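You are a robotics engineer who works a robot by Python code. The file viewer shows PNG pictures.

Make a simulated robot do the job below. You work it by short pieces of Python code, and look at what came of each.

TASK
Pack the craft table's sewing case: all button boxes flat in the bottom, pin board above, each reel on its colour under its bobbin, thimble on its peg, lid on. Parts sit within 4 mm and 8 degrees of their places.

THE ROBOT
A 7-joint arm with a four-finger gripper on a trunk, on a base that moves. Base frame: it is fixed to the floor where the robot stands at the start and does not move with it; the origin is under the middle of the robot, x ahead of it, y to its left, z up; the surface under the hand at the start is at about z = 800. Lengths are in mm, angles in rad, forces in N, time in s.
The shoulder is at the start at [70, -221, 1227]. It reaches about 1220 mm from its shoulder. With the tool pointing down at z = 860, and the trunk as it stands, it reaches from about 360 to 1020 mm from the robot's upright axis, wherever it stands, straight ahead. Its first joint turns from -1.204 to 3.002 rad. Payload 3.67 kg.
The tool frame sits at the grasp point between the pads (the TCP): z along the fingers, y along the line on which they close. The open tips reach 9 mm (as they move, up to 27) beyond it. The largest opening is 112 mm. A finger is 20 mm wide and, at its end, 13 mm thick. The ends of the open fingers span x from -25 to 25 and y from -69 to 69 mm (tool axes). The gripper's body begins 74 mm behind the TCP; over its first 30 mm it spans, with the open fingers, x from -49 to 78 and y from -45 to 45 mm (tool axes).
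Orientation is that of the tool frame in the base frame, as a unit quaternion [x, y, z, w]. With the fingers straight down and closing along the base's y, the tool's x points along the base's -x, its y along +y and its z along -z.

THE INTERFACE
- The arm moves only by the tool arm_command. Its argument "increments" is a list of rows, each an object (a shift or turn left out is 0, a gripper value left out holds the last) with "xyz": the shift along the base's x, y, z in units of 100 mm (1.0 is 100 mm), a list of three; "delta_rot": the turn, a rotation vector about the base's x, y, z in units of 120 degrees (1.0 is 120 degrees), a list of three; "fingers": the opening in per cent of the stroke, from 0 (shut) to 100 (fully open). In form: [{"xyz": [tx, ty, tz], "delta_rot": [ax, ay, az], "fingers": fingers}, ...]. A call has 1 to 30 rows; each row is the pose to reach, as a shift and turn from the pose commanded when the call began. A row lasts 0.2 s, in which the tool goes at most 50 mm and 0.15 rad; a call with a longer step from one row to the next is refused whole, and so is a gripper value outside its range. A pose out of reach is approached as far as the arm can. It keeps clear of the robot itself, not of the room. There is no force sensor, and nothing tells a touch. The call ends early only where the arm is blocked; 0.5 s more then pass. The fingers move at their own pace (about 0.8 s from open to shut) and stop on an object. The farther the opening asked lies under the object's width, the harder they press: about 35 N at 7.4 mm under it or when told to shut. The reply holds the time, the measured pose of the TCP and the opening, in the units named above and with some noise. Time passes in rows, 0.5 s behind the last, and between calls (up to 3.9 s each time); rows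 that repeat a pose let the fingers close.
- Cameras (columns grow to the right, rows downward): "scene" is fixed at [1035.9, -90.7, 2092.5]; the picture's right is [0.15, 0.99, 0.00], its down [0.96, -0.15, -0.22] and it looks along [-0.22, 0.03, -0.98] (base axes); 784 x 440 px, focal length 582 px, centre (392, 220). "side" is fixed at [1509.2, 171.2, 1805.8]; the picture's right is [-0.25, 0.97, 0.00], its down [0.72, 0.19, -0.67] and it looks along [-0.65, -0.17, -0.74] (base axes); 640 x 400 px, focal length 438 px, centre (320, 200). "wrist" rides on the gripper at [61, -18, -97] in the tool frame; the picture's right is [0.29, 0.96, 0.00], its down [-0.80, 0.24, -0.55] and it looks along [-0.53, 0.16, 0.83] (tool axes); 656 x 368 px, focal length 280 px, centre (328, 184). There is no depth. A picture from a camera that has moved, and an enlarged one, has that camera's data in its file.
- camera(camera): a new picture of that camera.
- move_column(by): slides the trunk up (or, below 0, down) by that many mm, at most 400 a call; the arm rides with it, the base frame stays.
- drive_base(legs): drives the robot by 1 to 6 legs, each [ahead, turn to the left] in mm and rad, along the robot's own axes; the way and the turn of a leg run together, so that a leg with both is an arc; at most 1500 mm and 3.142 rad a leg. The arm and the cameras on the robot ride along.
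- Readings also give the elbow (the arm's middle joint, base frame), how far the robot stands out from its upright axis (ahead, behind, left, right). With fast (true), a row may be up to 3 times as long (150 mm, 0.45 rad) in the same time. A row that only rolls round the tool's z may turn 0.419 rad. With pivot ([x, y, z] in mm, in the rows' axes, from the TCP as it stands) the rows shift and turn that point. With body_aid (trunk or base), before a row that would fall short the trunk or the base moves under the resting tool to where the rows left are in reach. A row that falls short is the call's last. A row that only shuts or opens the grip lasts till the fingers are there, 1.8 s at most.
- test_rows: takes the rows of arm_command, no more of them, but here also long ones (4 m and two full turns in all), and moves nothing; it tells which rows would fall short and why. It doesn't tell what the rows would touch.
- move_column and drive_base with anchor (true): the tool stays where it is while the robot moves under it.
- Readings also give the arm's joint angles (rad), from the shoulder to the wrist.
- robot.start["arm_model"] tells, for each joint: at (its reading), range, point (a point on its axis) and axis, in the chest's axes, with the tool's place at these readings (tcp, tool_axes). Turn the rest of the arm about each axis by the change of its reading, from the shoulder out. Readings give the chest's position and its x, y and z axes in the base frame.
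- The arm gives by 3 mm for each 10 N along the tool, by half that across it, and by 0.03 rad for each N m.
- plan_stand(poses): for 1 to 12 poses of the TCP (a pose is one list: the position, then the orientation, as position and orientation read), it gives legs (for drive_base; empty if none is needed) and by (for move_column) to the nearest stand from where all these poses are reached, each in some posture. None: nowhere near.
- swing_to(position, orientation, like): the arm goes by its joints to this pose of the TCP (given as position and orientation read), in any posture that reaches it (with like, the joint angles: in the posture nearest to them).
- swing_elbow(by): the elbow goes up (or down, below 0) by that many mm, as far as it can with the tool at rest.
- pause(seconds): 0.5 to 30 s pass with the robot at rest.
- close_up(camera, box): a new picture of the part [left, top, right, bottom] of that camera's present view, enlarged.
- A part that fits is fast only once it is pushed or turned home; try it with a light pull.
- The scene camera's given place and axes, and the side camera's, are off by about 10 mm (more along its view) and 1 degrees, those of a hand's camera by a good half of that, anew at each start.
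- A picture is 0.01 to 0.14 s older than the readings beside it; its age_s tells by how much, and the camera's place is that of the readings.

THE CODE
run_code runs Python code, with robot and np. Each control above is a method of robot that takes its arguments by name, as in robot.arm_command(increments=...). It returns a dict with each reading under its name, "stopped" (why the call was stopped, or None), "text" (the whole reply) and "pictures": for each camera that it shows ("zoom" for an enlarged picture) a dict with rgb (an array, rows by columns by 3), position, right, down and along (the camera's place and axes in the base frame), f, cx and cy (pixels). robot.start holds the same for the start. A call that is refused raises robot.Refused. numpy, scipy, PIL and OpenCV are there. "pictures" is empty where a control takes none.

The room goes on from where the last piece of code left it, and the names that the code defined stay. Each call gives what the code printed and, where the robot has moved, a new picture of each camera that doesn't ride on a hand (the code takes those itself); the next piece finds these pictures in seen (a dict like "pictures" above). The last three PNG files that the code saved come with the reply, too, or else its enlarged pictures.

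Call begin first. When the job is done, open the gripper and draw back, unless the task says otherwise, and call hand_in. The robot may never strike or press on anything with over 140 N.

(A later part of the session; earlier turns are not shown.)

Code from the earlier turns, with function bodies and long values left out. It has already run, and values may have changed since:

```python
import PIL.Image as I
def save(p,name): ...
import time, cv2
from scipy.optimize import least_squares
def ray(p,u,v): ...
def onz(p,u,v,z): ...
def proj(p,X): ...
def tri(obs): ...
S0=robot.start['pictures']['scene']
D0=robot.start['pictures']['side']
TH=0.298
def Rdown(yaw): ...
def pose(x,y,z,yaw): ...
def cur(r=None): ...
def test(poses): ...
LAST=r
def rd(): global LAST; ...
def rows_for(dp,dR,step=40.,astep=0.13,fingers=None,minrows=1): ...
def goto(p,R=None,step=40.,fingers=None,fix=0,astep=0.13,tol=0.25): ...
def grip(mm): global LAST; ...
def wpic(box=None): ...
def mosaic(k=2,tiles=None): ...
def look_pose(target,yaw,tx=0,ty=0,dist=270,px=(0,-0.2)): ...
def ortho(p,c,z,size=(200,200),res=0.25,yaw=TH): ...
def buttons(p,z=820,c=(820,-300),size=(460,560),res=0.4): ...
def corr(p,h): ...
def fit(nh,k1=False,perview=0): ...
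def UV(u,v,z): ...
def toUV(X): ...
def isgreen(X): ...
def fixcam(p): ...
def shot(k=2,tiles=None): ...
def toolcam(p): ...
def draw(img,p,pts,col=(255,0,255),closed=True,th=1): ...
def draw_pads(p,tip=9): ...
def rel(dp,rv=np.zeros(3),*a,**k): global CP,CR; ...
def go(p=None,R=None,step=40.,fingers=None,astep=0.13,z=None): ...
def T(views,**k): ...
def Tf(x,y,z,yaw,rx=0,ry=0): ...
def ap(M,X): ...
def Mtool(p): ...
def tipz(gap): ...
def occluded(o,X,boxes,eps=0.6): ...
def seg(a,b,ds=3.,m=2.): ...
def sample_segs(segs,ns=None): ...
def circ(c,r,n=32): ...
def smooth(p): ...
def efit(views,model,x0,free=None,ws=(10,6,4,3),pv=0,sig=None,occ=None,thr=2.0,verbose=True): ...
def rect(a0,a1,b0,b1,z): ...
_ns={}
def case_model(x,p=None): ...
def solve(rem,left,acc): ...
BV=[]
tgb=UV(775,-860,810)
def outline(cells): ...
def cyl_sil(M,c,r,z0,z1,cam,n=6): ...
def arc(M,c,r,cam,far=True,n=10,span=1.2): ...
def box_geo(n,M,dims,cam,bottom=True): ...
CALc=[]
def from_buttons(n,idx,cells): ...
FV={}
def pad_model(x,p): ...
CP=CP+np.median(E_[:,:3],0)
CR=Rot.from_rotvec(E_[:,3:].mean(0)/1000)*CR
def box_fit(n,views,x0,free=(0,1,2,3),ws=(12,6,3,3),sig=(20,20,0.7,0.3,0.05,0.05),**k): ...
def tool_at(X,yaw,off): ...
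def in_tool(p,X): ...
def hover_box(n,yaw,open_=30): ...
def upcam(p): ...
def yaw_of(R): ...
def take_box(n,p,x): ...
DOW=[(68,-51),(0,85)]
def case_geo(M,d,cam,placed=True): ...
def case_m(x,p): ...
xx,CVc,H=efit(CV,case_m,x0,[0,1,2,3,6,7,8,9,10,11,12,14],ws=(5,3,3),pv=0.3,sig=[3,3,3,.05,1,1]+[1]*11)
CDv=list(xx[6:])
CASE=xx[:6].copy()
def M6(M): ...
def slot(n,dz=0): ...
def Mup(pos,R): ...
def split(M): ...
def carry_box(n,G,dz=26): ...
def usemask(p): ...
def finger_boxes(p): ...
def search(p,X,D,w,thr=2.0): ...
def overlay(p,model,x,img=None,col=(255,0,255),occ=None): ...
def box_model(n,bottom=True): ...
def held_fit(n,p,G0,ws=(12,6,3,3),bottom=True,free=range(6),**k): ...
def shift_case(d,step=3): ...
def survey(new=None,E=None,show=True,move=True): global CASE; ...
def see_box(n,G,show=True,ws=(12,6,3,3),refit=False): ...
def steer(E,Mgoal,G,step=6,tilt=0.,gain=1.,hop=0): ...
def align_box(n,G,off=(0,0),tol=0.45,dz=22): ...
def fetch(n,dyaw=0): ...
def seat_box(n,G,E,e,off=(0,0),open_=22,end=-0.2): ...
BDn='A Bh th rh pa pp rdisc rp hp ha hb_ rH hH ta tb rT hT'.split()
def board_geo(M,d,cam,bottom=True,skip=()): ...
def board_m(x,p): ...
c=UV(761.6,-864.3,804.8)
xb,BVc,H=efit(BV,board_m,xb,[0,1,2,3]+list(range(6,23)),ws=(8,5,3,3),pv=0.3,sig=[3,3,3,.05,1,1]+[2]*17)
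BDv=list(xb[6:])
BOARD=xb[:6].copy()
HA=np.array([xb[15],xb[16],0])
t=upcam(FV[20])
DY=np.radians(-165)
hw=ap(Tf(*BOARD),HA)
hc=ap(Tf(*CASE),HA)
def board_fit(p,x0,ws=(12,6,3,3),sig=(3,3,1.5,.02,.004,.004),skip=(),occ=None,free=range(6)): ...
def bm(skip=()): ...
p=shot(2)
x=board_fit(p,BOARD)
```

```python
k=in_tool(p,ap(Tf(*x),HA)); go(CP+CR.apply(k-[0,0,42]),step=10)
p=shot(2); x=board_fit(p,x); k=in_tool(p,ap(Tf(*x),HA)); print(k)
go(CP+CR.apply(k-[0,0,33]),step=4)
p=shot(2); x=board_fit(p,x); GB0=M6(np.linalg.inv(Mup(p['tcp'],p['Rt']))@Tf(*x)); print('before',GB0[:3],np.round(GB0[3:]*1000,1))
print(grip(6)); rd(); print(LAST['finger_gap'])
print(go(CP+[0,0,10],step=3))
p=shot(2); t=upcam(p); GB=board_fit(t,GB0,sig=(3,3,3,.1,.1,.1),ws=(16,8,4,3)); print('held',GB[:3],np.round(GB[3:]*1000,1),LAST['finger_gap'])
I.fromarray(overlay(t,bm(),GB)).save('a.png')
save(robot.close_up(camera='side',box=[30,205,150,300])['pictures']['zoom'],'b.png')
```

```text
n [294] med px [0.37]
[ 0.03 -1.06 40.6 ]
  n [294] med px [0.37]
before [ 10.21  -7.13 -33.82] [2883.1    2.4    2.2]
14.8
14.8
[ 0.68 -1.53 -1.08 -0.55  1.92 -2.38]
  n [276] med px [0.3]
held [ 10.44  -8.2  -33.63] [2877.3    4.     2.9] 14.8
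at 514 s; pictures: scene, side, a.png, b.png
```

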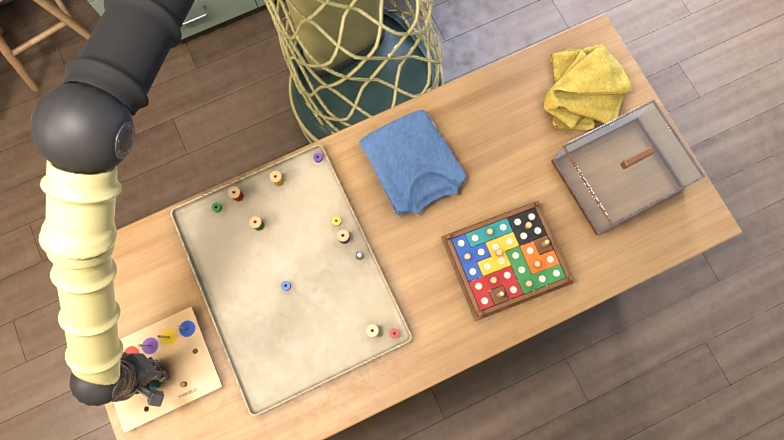

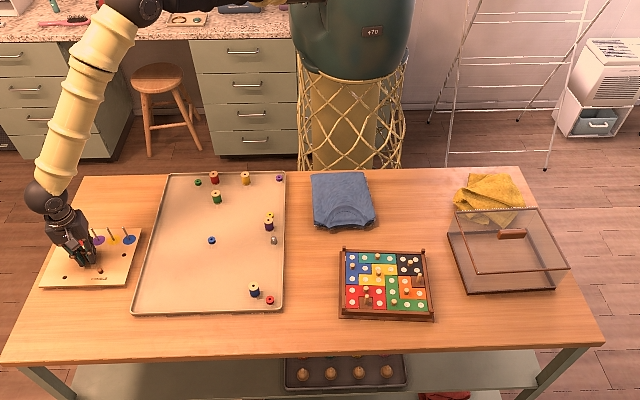

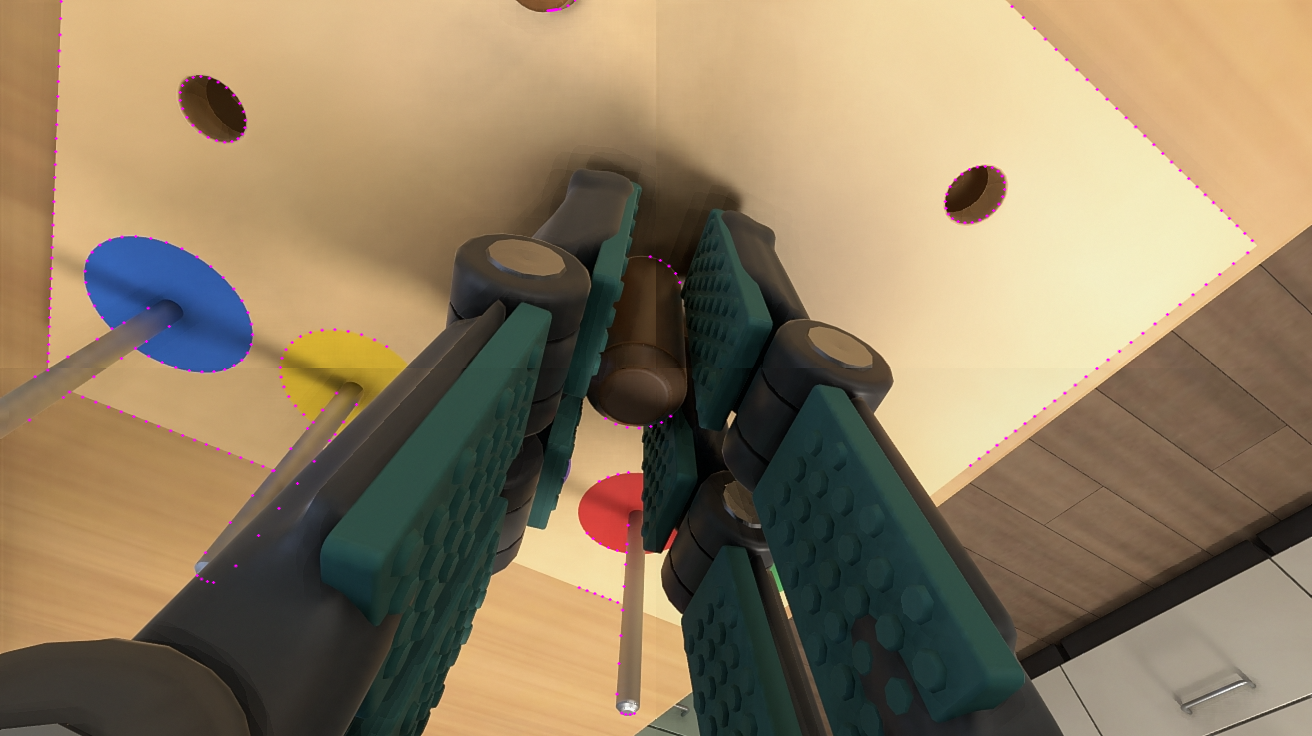

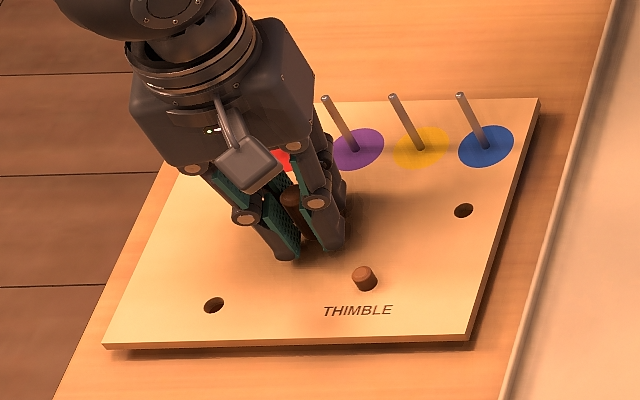

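```python
FB={'side':[[322,195,450,275],[322,255,450,335]],'scene':[[425,185,593,279],[425,240,593,334]]}
def fshots(cam,h=None,boxes=None):
    out=[dict(robot.close_up(camera=cam,box=b)['pictures']['zoom']) for b in (boxes or FB[cam])]
    return out if h is None else [corr(o,h) for o in out]
def cam_cal(vs,model,x,h0=np.zeros(6),ws=(30,16,8,4,3,3)):
    h=np.array(h0,float); sc=np.array([1e-3]*3+[1]*3)
    for w in ws:
        ms=[]
        for v in vs:
            smooth(v); c=corr(v,h*sc); X,D,B=model(x,c); q,n,ok,st=search(c,X,D,w); ok&=~occluded(c['position'],X,B); ms.append((X[ok],q[ok],n[ok]))
        f=lambda h: np.concatenate([((proj(corr(v,h*sc),X)-q)*n).sum(1) for v,(X,q,n) in zip(vs,ms)]+[h/[17,17,17,10,10,20]*0.5])
        s=least_squares(f,h,loss='cauchy',f_scale=max(.6,w/5)); h=s.x
    print('cam',h,np.median(np.abs(s.fun))); return h*sc
def pnp_cal(v,pts,uvs):
    sc=np.array([1e-3]*3+[1]*3)
    return least_squares(lambda h: np.r_[(proj(corr(v,h*sc),pts)-uvs).ravel(),h/[17,17,17,10,10,20]*0.5],np.zeros(6)).x
Mc=Tf(*CASE); posts=ap(Mc,[[-90,-107,35],[90,-107,35],[90,107,35],[-90,107,35]])
FH={};FREF={}
for cam,base,uv in (('scene',S0,[(446.5,237.5),(478,314),(571.5,279),(537.5,203.5)]),('side',D0,[(344,247.5),(343.5,309),(432,312),(422.5,250)])):
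    h0=pnp_cal(base,posts,np.array(uv)); print(h0)
    FREF[cam]=fshots(cam); FH[cam]=cam_cal(FREF[cam],case_m,list(CASE)+CDv,h0,ws=(10,6,4,3,3))
I.fromarray(np.vstack([overlay(corr(v,FH['scene']),case_m,list(CASE)+CDv) for v in FREF['scene']])).save('a.png')
I.fromarray(np.vstack([overlay(corr(v,FH['side']),case_m,list(CASE)+CDv) for v in FREF['side']])).save('b.png')
```

```text
[  9.36 -12.2   -5.94   4.88  -1.22   3.79]
cam [ 6.2  -9.39 -1.67 -2.86 -5.08 -5.09] 0.1702527907718073
[  3.32   6.16   0.44  -0.36 -13.68  14.79]
cam [ 7.8  -0.06 -3.37  4.31 -5.65  8.75] 0.22147314045762892
at 514 s; pictures: a.png, b.png
```

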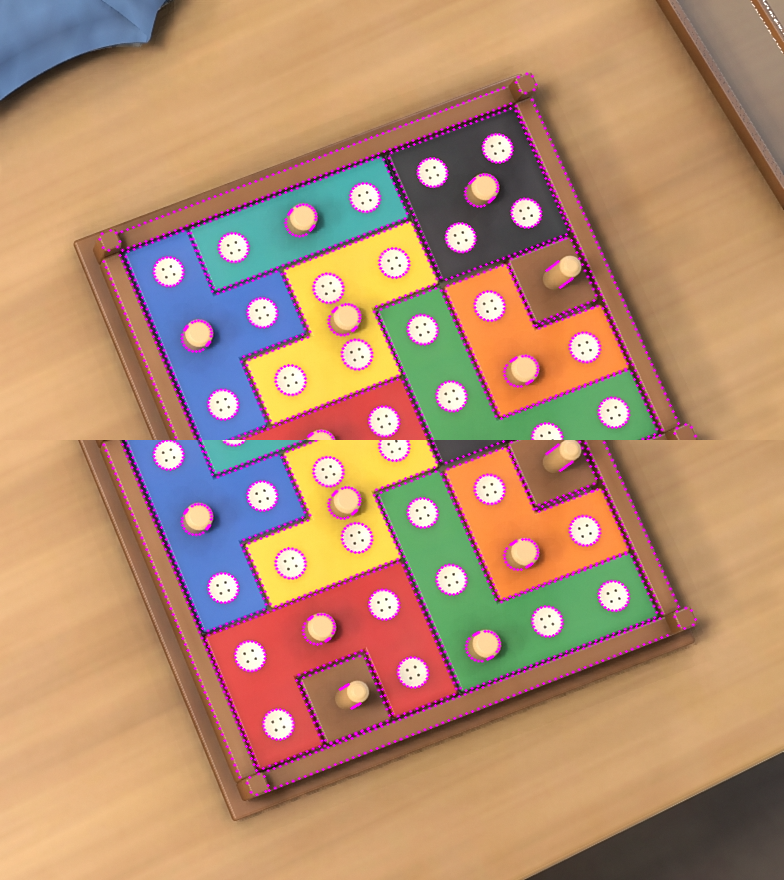

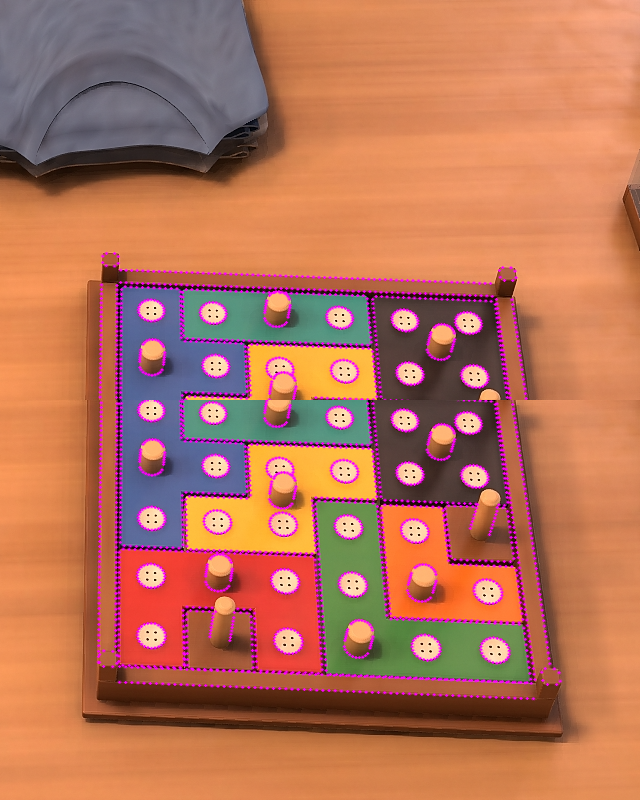

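```python
def dow_m(x,p):
    M=Tf(*CASE); F=[arc(M,(a,b,x[0]-1),4.0,p['position'],True,8,0.6) for a,b in DOW]
    return ap(M,np.vstack([f[0] for f in F])),np.vstack([f[1] for f in F])@M[:3,:3].T,[]
print(efit(CVc[:3],dow_m,[51.],ws=(5,3))[0])
go(z=950,step=15)
pos,R=split(Tf(*CASE)@Tf(0,0,64,0)@np.linalg.inv(Tf(*GB))); print(pos,yaw_of(R))
print(go([pos[0],pos[1],950],R,step=25),LAST['joint angles']); print(go(pos,R,step=8))
def see_board(dz_guess):
    global GB
    p=shot(2); t=upcam(p); G2=board_fit(t,GB,sig=(3,3,3,.1,.1,.1),ws=(8,4,3)); print('slip',(G2-GB)[:3],np.round((G2-GB)[3:]*1000,1)); GB=G2
    Mb=Mup(p['tcp'],p['Rt'])@Tf(*GB); E0=M6(np.linalg.inv(Tf(*CASE))@Mb); print('by arm  ',E0[:3],np.round(E0[3:]*1000,1))
    vs=fshots('scene',FH['scene'])+fshots('side',FH['side'])
    m=lambda x,p_: board_geo(Tf(*CASE)@Tf(*x),BDv,p_['position'],False)
    Mt=Mtool(p); occ=[(Mt,[-30,-30,-80],[30,30,28]),(Mt,[-52,-48,-330],[80,48,-70])]
    E,_,_=efit(vs,m,E0,ws=(8,5,3,2),sig=[3,3,3,.02,.004,.004],occ=occ); print('by fixed',E[:3],np.round(E[3:]*1000,1))
    I.fromarray(np.hstack([np.vstack([overlay(v,m,E,occ=occ) for v in vs[:2]])[:800],np.vstack([overlay(v,m,E,occ=occ) for v in vs[2:]])])).save('b.png')
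    ims=[]
    for a,b in DOW:
        u,v=proj(t,ap(Tf(*GB),[a,b,-3]))/2; z=fixcam(wpic([round(u)-30,round(v)-30,round(u)+30,round(v)+30])); im=z['rgb'].copy(); tz=upcam(z)
        Mcs=Tf(*GB)@np.linalg.inv(Tf(*E)); draw(im,tz,ap(Mcs,circ((a,b,ZD),3)[0]),(0,255,0)); ims.append(im[:,144:512])
    I.fromarray(np.hstack(ims)).save('a.png')
    return E
ZD=51.5
E=see_board(64)
```

```text
n [16, 16, 16] med px [0.81, 0.87, 1.09]
[53.82]
[874.32 177.72 904.63] -2.661500954642297
[-1.52  0.58 -1.6   3.19 -1.04  4.52] [2.121, -0.29, -0.143, 1.497, 0.459, -0.672, 2.887]
[-0.62  1.38 -0.83  3.19 -1.04  4.52]
  n [276] med px [0.3]
slip [-0.03 -0.01 -0.03] [-1.8  1.1  1.6]
by arm   [-0.13  1.08 61.87] [ 2.5  1.2 -0.7]
  n [166, 116, 149, 242] med px [0.17, 0.18, 0.27, 0.2]
by fixed [-0.08 -0.78 64.02] [ 2.2  0.8 -5.5]
at 528 s; pictures: scene, side, b.png, a.png
```

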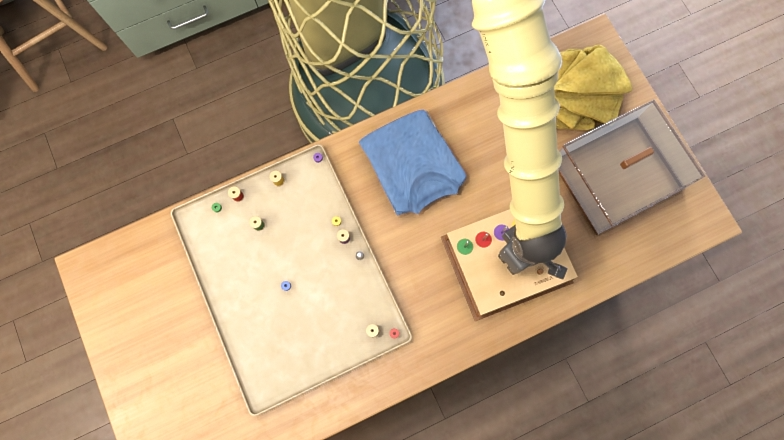

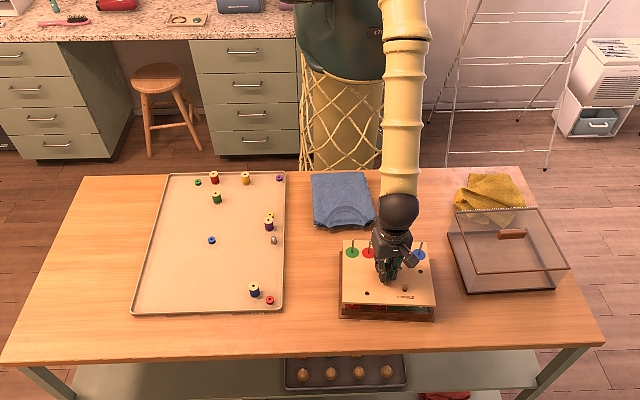

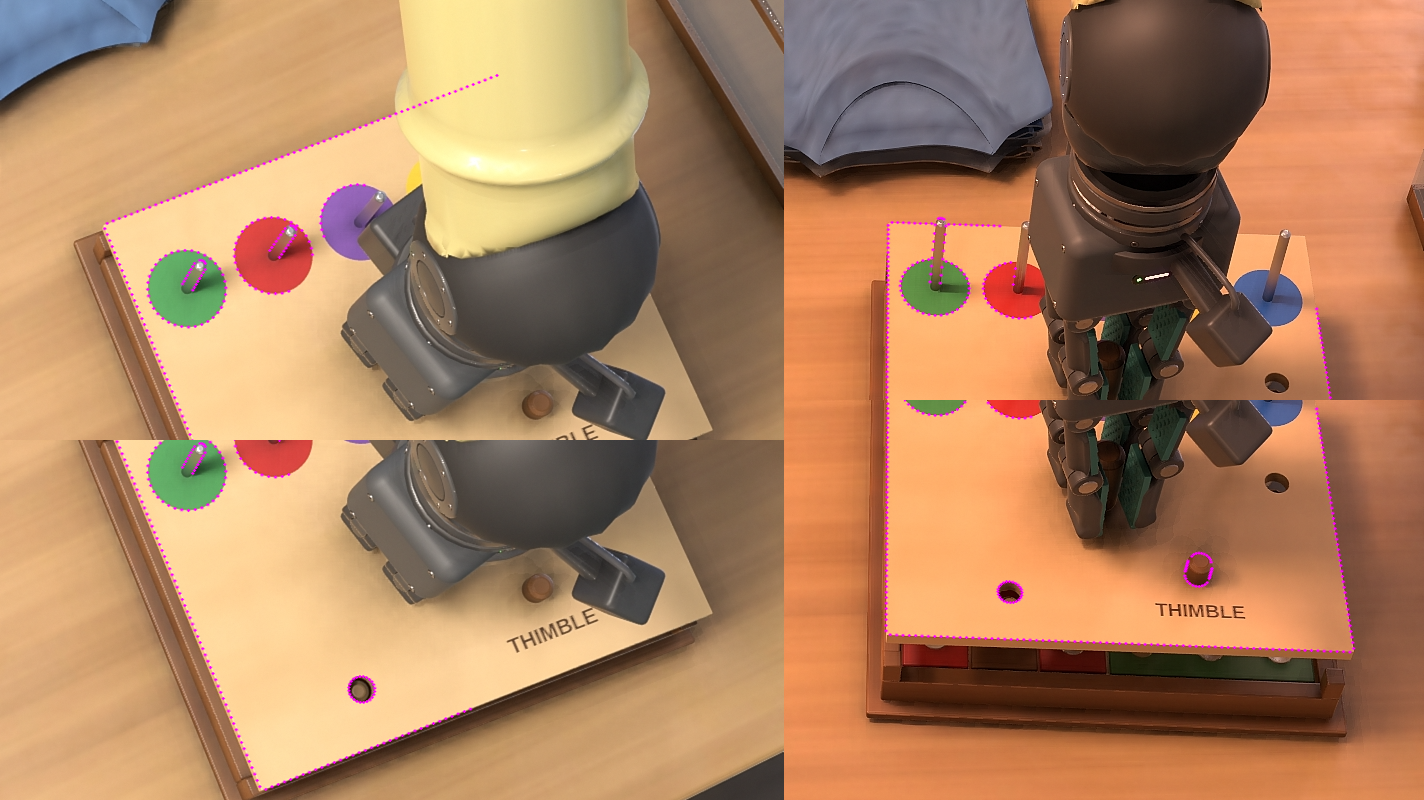

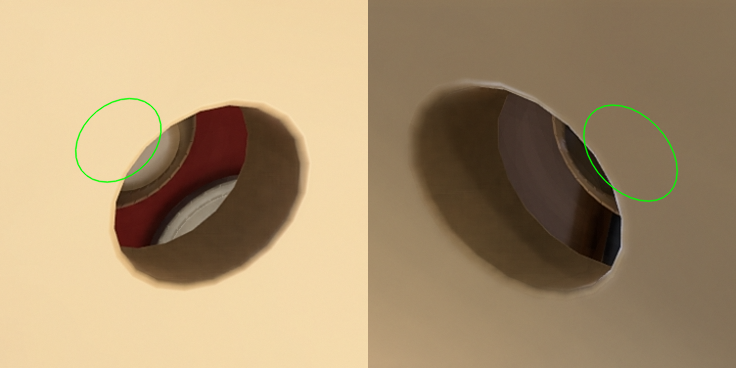

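```python
ZD=53.8
steer(E,Tf(0,0,62,0),GB,hop=10,step=3,tilt=0.5); E=see_board(62)
for i in range(3):
    if np.abs(E[:2]).max()<0.4 and abs(E[3])<0.004: break
    steer(E,Tf(0,0,62,0),GB,hop=10,step=3,gain=0.8); E=see_board(62)
```

```text
n [275] med px [0.33]
slip [ 0.   -0.01 -0.01] [-0.3  0.1  0.3]
by arm   [-0.18  0.18 61.94] [-5.6  1.9 -2.5]
  n [167, 119, 150, 246] med px [0.16, 0.19, 0.27, 0.22]
by fixed [ 0.32 -0.59 62.67] [-6.8  0.5 -6.2]
  n [276] med px [0.32]
slip [-0.   -0.01 -0.  ] [-0.1  0.2  0.3]
by arm   [-0.21  0.01 59.08] [ 2.   0.9 -2.6]
  n [165, 117, 148, 249] med px [0.17, 0.17, 0.27, 0.22]
by fixed [ 0.03  0.06 61.4 ] [ 1.7  0.2 -7.1]
at 535 s; pictures: scene, side, b.png, a.png
```

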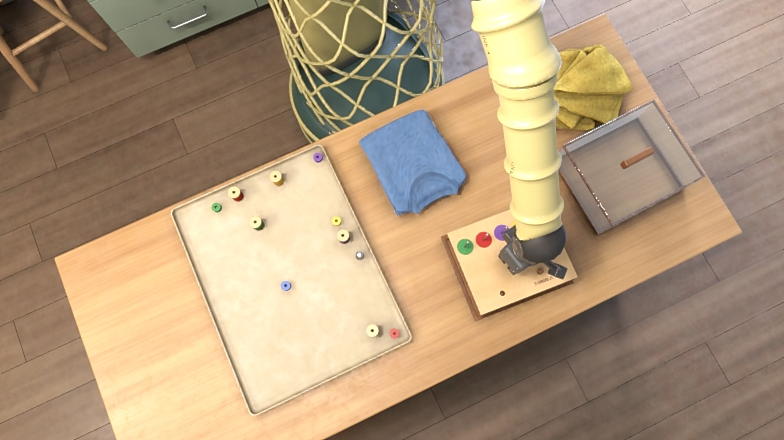

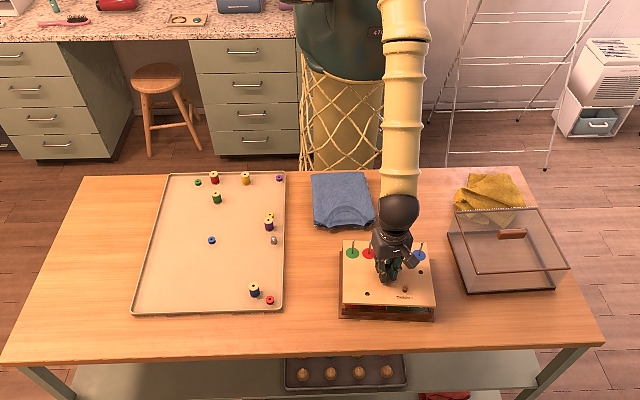

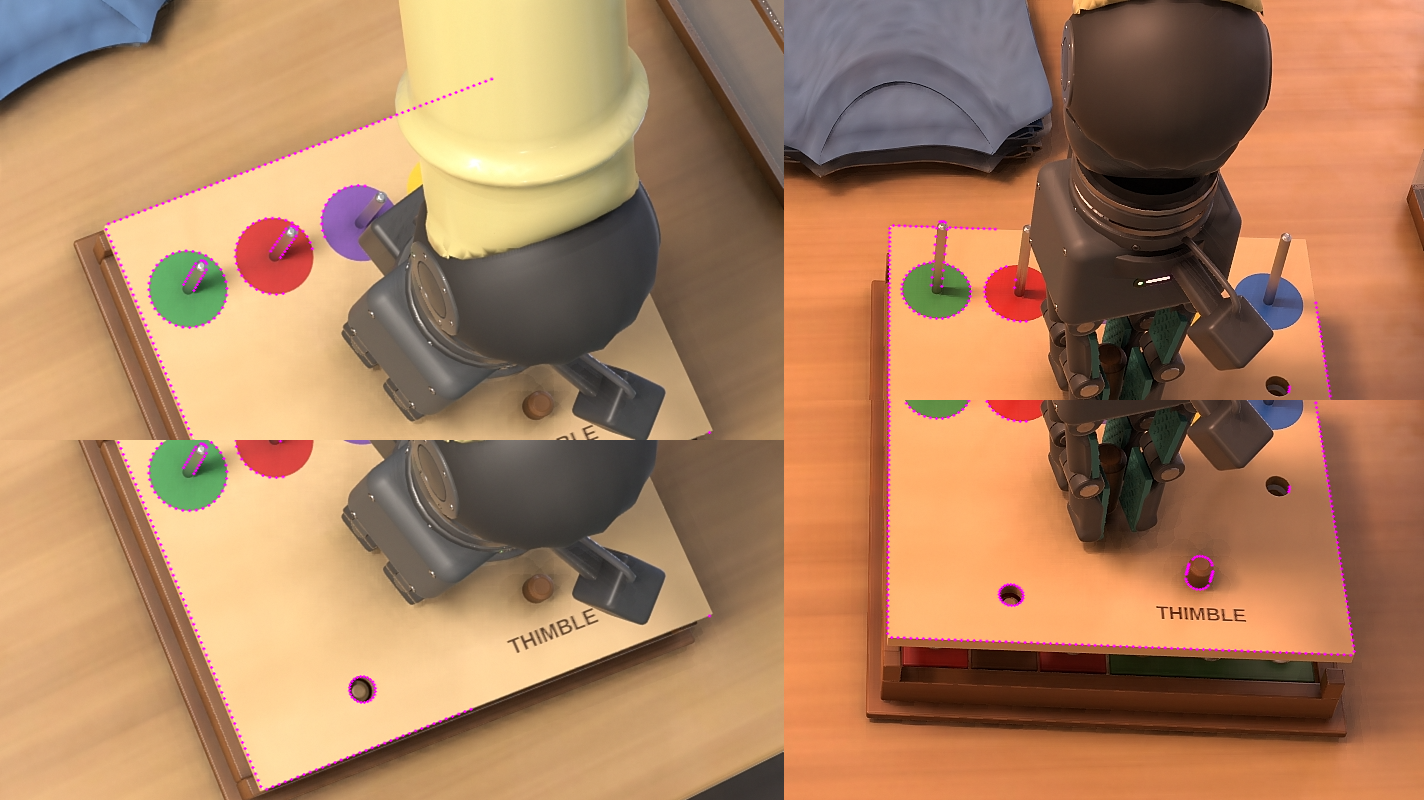

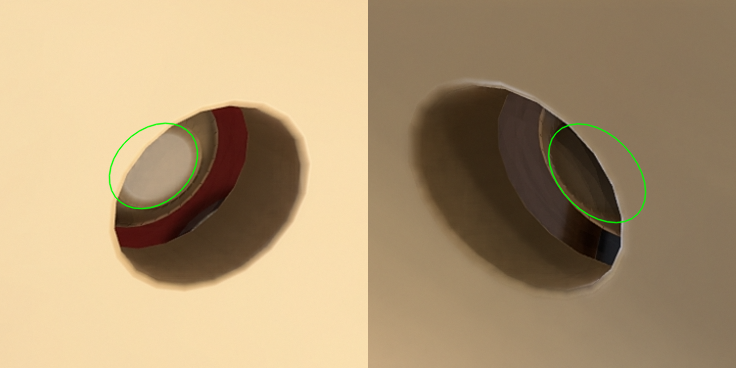

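```python
print(go(CP+[0,0,-9],step=1.5)); E=see_board(52)
```

```text
[ 0.13 -1.28 -1.71  2.25 -4.1   1.27]
  n [275] med px [0.32]
slip [ 0.01 -0.   -0.  ] [-0.4 -0.1  0.8]
by arm   [-0.44  0.88 50.65] [ 1.6  1.9 -3.5]
  n [164, 119, 141, 254] med px [0.19, 0.22, 0.31, 0.24]
by fixed [-0.06  0.34 51.97] [ 1.2  0.6 -7.2]
at 538 s; pictures: scene, side, b.png, a.png
```

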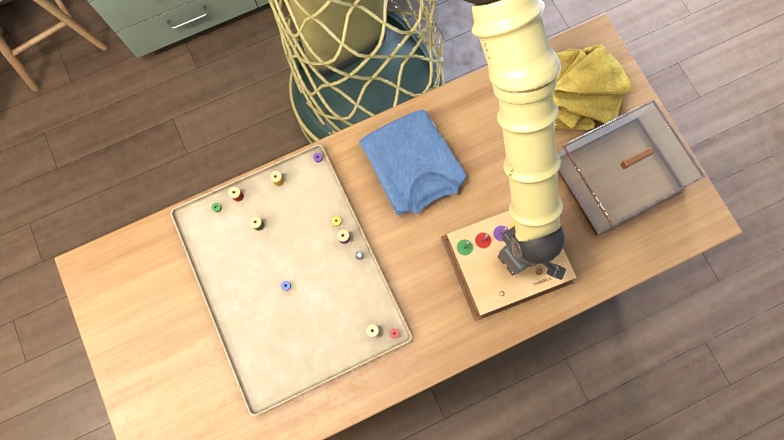

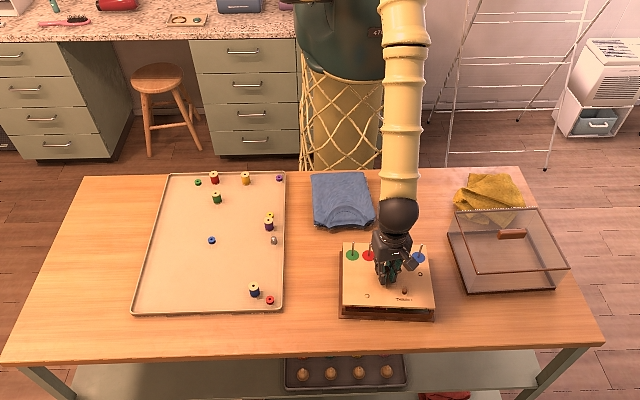

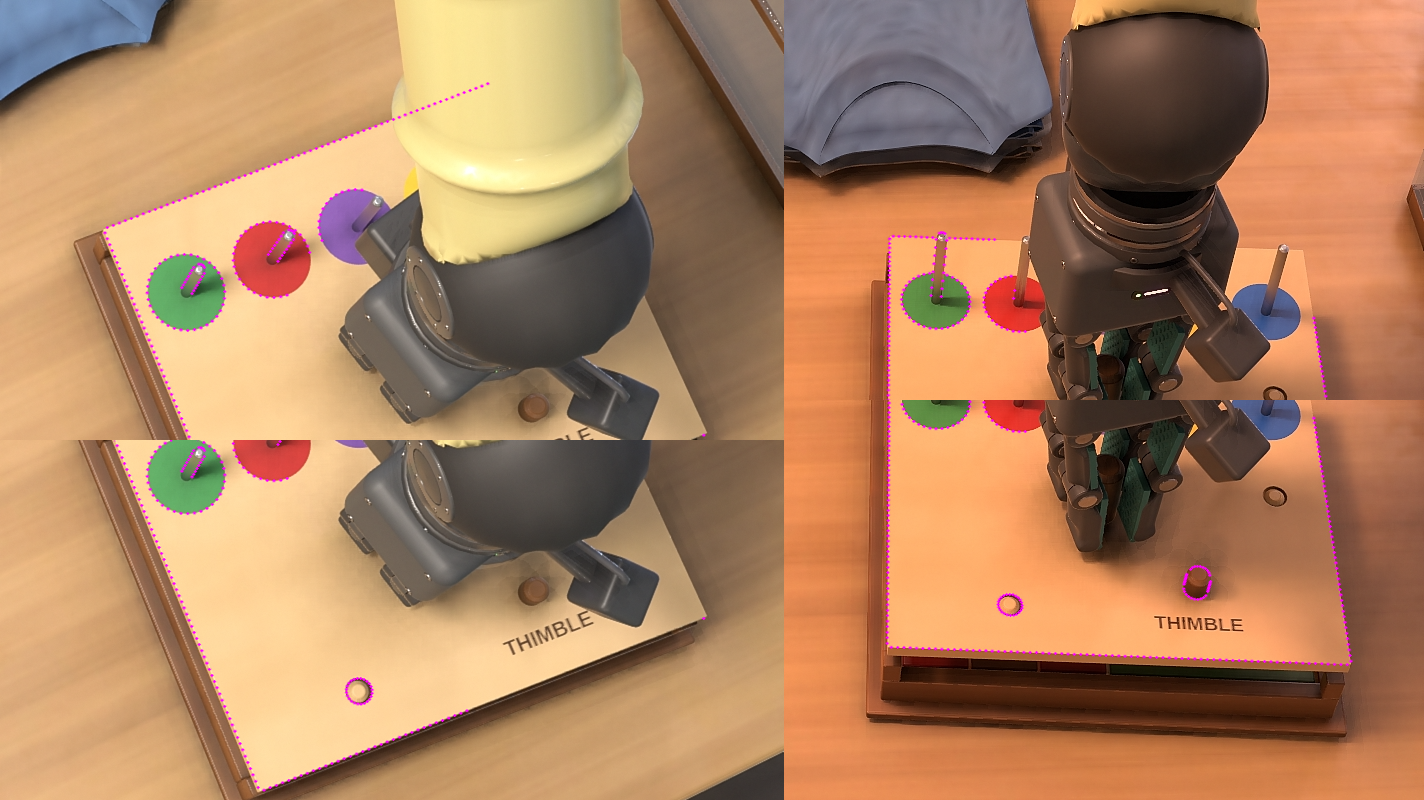

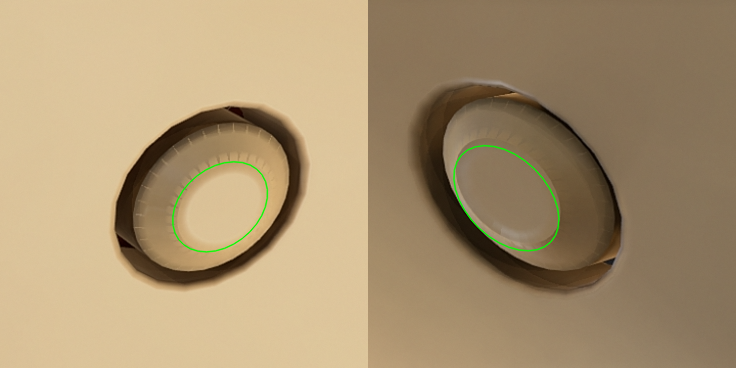

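```python
steer(E,Tf(0,0,41.2,0),GB,step=1.5,gain=0.3,tilt=0.6); E=see_board(41)
```

```text
n [264] med px [0.28]
slip [-0.03 -0.05 -0.05] [-1.9 -0.5  2.9]
by arm   [-0.44  0.06 41.37] [-0.2 -1.   2.1]
  n [169, 154, 136, 239] med px [0.39, 0.39, 0.38, 0.3]
by fixed [-0.09  0.01 40.74] [-2.   3.2 50.1]
at 541 s; pictures: scene, side, b.png, a.png
```

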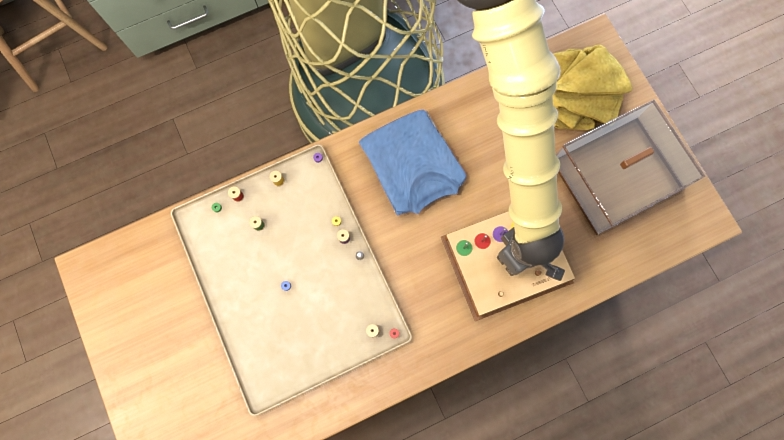

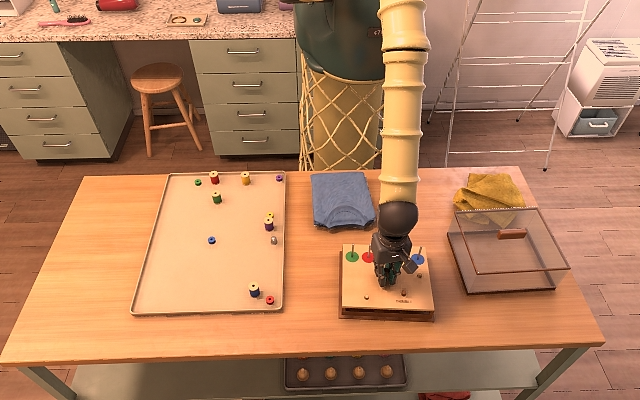

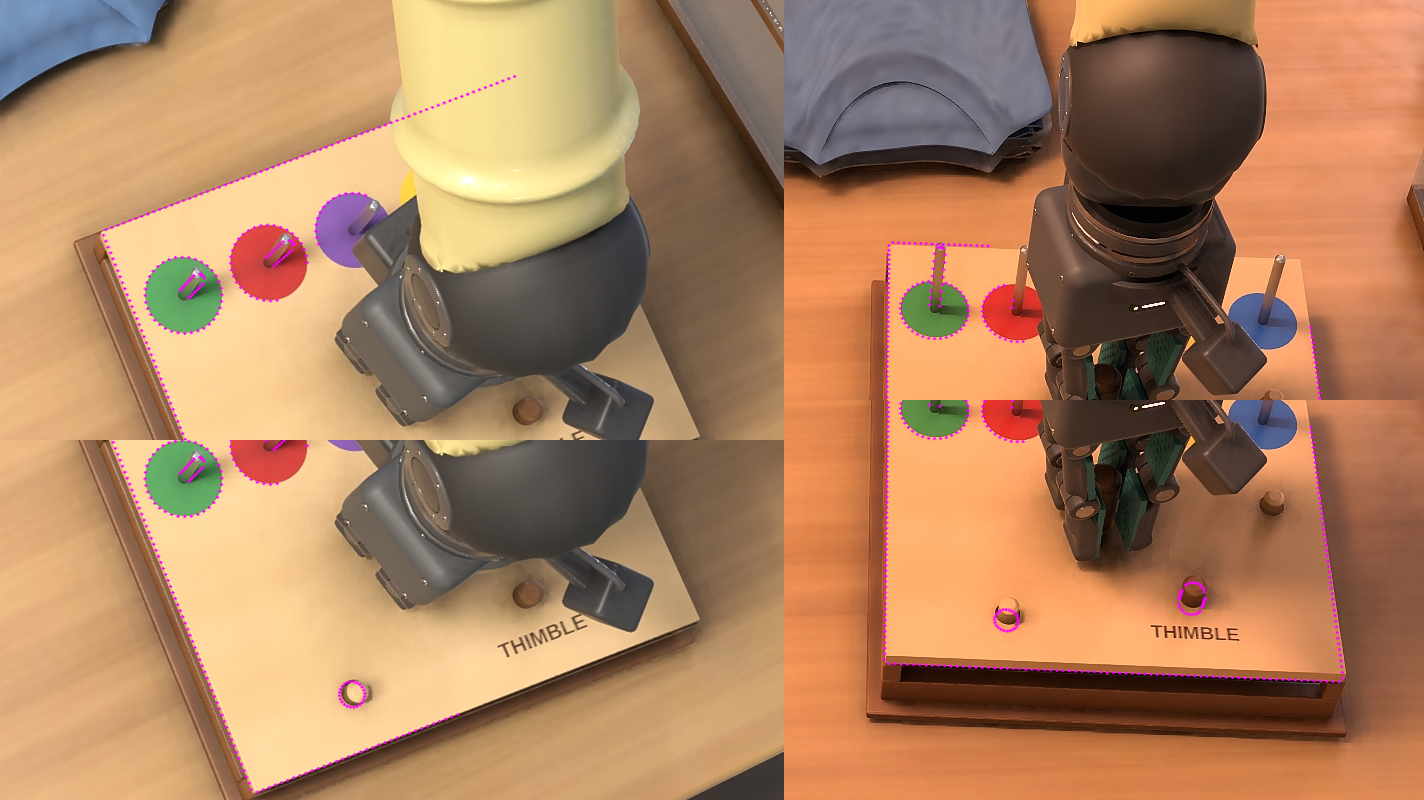

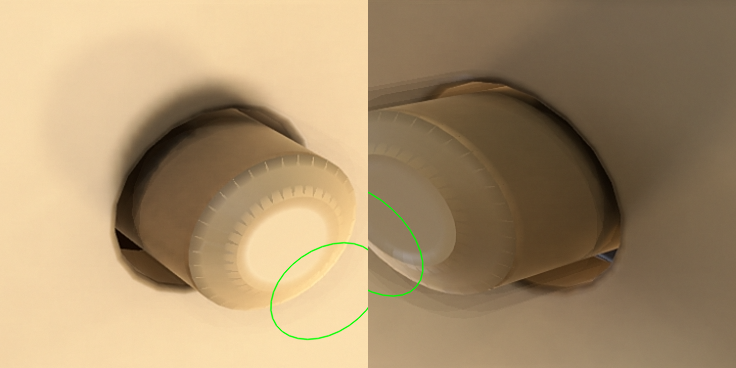

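```python
print(grip(34)); rd(); go(CP+[0,0,110],step=12)
p_,R=look_pose(ap(Tf(*CASE),[0,0,41]),CASE[3]-0.288,0,0.2,300,(0,-0.08)); print(p_); go(p_,R,fingers=100)
BOARD=M6(Tf(*CASE)@Tf(0,0,41,0))
p=shot(2); x=board_fit(p,BOARD); E=M6(np.linalg.inv(Tf(*CASE))@Tf(*x)); print(E[:3],E[3:]*1000)
I.fromarray(overlay(p,bm(),x)).save('a.png')
save(fshots('side',boxes=[[330,235,445,330]])[0],'b.png')
```

```text
34.3
[ 815.12  159.29 1025.5 ]
  n [654] med px [0.13]
[ 0.44  0.96 41.35] [-2.33 -0.29  1.01]
at 551 s; pictures: scene, side, a.png, b.png
```

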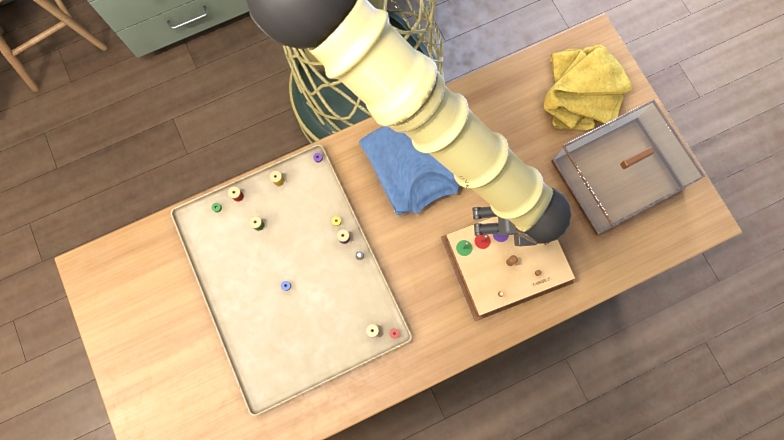

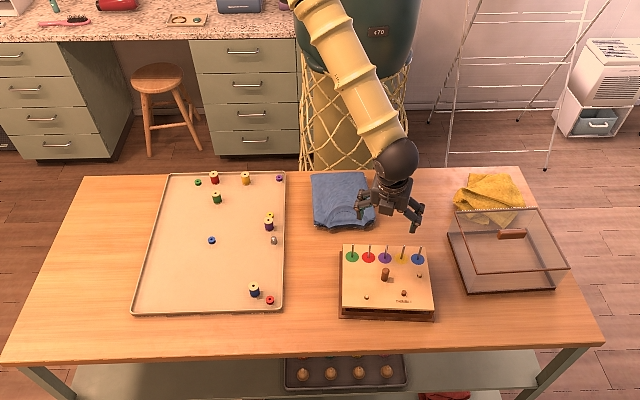

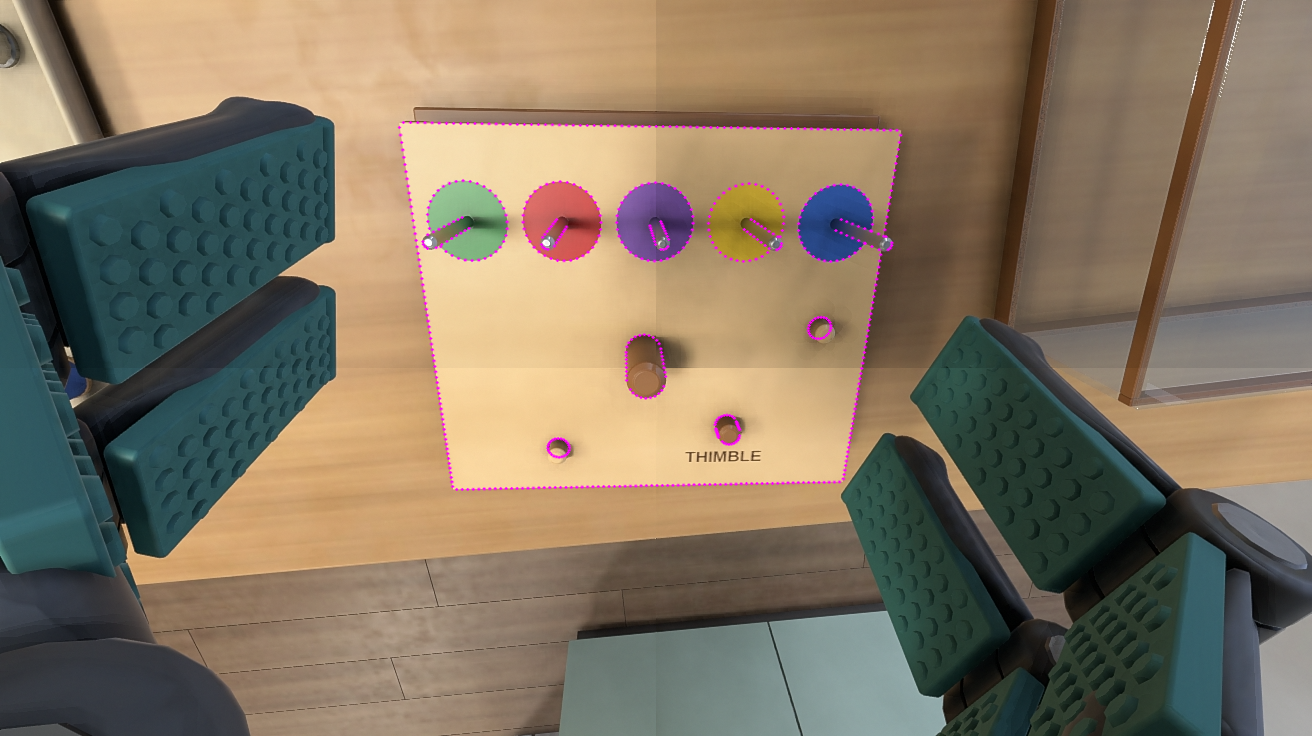

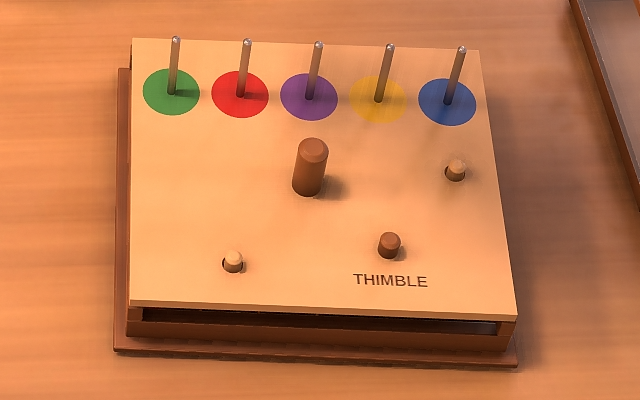

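```python
Sc=corr(S0,FH['scene'])
IT={}
for n,uv,z in [('Rred',(235,192),838),('Ryellow',(276,176),838),('Rgreen',(256,222),838),('Rpurple',(343,235),838),('Rblue',(373,330),838),('Bgreen',(216,207),815),('Bpurple',(318,157),815),('Byellow',(336,220),815),('Bblue',(286,286),815),('Bred',(395,333),815),('thimble',(359,255),822)]:
    IT[n]=onz(Sc,uv[0]+.5,uv[1]+.5,z); print(n,toUV(IT[n]))
T(CALc,Rblue=[(13,877,614),(0,689,577),(1,714,672)],Rgreen=[(21,627,336),(4,1040,192),(5,1027,166)],Bblue=[(13,735,73),(21,564,527),(6,630,344)],Bgreen=[(21,501,65),(5,1195,25)],th=[(13,1257,299),(21,826,602),(1,896,371),(5,575,520)])
for i,n,u,v in ((13,'a',735,73),(13,'b',1220,283),(13,'c',860,580)):
    I.fromarray(CALc[i]['rgb'][max(0,v-70):v+70,u-80:u+80]).resize((640,560),I.BICUBIC).save(n+'.png')
```

```text
Rred [ 479.92 -566.13  838.  ]
Ryellow [ 485.26 -468.05  838.  ]
Rgreen [ 564.54 -549.92  838.  ]
Rpurple [ 675.12 -387.44  838.  ]
Rblue [ 890.69 -415.12  838.  ]
Bgreen [ 485.37 -621.8   815.  ]
Bpurple [ 476.42 -363.33  815.  ]
Byellow [ 631.53 -387.34  815.  ]
Bblue [ 720.15 -548.44  815.  ]
Bred [ 915.75 -375.27  815.  ]
thimble [ 728.14 -374.06  822.  ]
Rblue [ 889.95 -416.19  839.88] 0.5
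Rgreen [ 561.71 -551.18  841.66] 1.5
Bblue [ 695.06 -530.77  847.17] 139.6
Bgreen [ 482.43 -621.99  815.17] 0.9
th [ 725.   -371.89  823.67] 2.5
at 551 s; pictures: a.png, b.png, c.png
```

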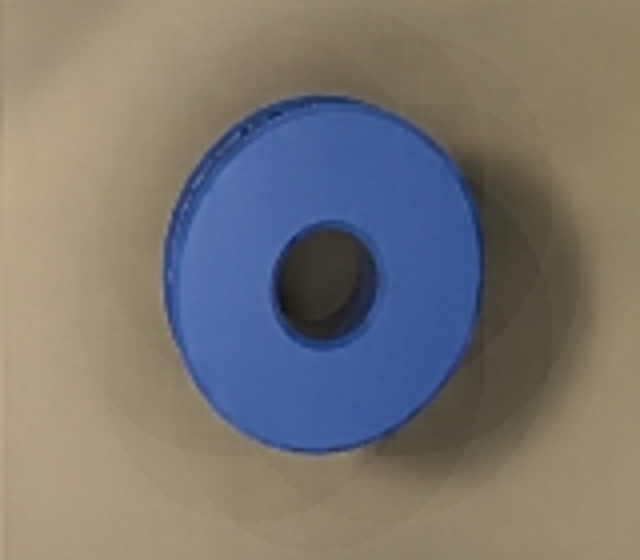

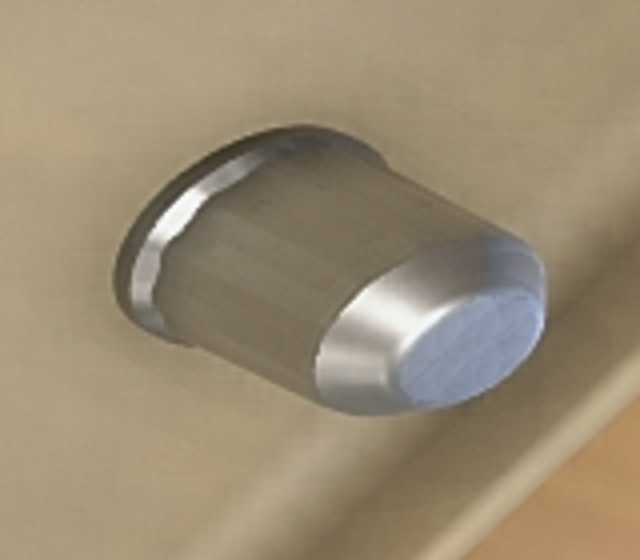

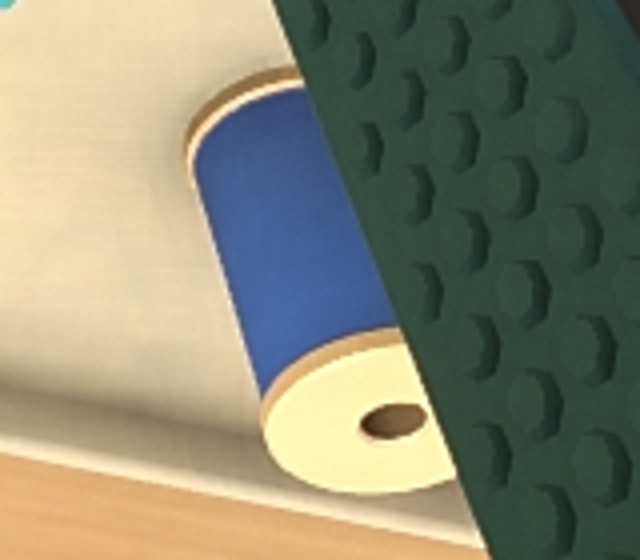

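```python
def spool_geo(M,d,cam,bottom=True):
    r,rh,h,rb,tf=d   # flange radius, hole radius, height, body radius, flange thickness ; origin at top centre
    F=[circ((0,0,0),r,48),circ((0,0,0),rh,28)]
    if bottom: F+=[arc(M,(0,0,-h),r,cam,False,16,1.25)]
    if h>20: F+=[cyl_sil(M,(0,0),rb,-h+8,-8,cam,10),arc(M,(0,0,-tf),r,cam,False,14,1.1),arc(M,(0,0,-h+tf),rb,cam,False,14,1.1)]
    B=[(M@Tf(0,0,0,a),[-r*.66,-r*.66,-h],[r*.66,r*.66,-0.2]) for a in (0,0.52,1.05)]
    return ap(M,np.vstack([f[0] for f in F])),np.vstack([f[1] for f in F])@M[:3,:3].T,B
def spool_m(x,p): return spool_geo(Tf(*x[:6]),x[6:11],p['position'])
def crops(vs,m,x,w=60,k=3):
    out=[]
    for v in vs:
        u0,v0=np.round(proj(v,x[:3])).astype(int); q=dict(v); q.pop('_s',None)
        A=np.float32([[k,0,-k*(u0-w)+(k-1)/2],[0,k,-k*(v0-w)+(k-1)/2]]); q['rgb']=cv2.warpAffine(v['rgb'],A,(2*w*k,2*w*k),flags=cv2.INTER_CUBIC)
        q['f']=v['f']*k; q['cx']=(v['cx']-u0+w)*k; q['cy']=(v['cy']-v0+w)*k; out.append(overlay(q,m,x))
    return np.hstack(out)
x0=list(UV(561.7,-551.2,840))+[0,0,0,14,3.5,36,13,2]
xr,vv,H=efit([CALc[i] for i in (4,5,6,10,11,17,18,21)],spool_m,x0,[0,1,2,6,7,8,9,10],ws=(6,4,2,2),pv=1); print(toUV(xr[:3]),xr[6:])
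a=crops([vv[0],vv[2],vv[5],vv[7]],spool_m,xr)
x0=list(UV(718.5,-548.5,815.2))+[0,0,0,10.3,3.3,11.5,9,1]
xo,vv,H=efit([CALc[i] for i in (0,1,2,3,4,5,6,7,12,13,16,20)],spool_m,x0,[0,1,2,6,7,8],ws=(6,4,2,2),pv=1); print(toUV(xo[:3]),xo[6:])
b=crops([vv[0],vv[6],vv[8],vv[9]],spool_m,xo)
def thim_geo(M,d,cam):
    rt,h,rb,hs,rr,hr,rb0=d  # top radius, height, body radius at shoulder, shoulder drop, rim radius, rim height, body radius low ; origin top centre
    F=[circ((0,0,0),rt,24),arc(M,(0,0,-hs),rb,cam,False,14,1.3),arc(M,(0,0,-h),rr,cam,False,14,1.3)]
    for z,r in zip(np.linspace(-h+5,-hs-1,6),np.linspace(rb0,rb,6)): F.append(cyl_sil(M,(0,0),r,z,z,cam,1))
    return ap(M,np.vstack([f[0] for f in F])),np.vstack([f[1] for f in F])@M[:3,:3].T,[]
def thim_m(x,p): return thim_geo(Tf(*x[:6]),x[6:13],p['position'])
x0=list(UV(725,-372,824.5))+[0,0,0,4.7,21,8,4,9.5,2,8.3]
xt,vv,H=efit([CALc[i] for i in (0,1,2,3,4,5,13,14)],thim_m,x0,[0,1,2,6,7,8,9,10,12],ws=(5,3,2,2),pv=1); print(toUV(xt[:3]),xt[6:])
c=crops([vv[2],vv[4],vv[6],vv[7]],thim_m,xt)
I.fromarray(np.vstack([a,b,c])).save('a.png')
```

```text
n [140, 140, 138, 140, 140, 140, 140, 140] med px [0.24, 0.31, 0.3, 0.28, 0.4, 0.17, 0.29, 0.24]
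[ 561.93 -550.79  841.04] [13.28  3.41 35.77 12.73  1.92]
  n [92, 92, 92, 92, 92, 92, 92, 92, 92, 92, 92, 92] med px [0.11, 0.51, 0.17, 0.16, 0.22, 0.4, 0.13, 0.17, 0.1, 0.2, 0.1, 0.11]
[ 716.54 -548.36  814.79] [10.39  3.29 10.34  9.    1.  ]
  n [64, 62, 63, 62, 64, 59, 63, 62] med px [0.49, 0.34, 0.54, 0.29, 0.29, 0.47, 0.36, 0.39]
[ 725.28 -372.21  825.91] [ 4.89 20.13  8.16  3.58 10.13  2.    8.89]
at 551 s; pictures: a.png
```

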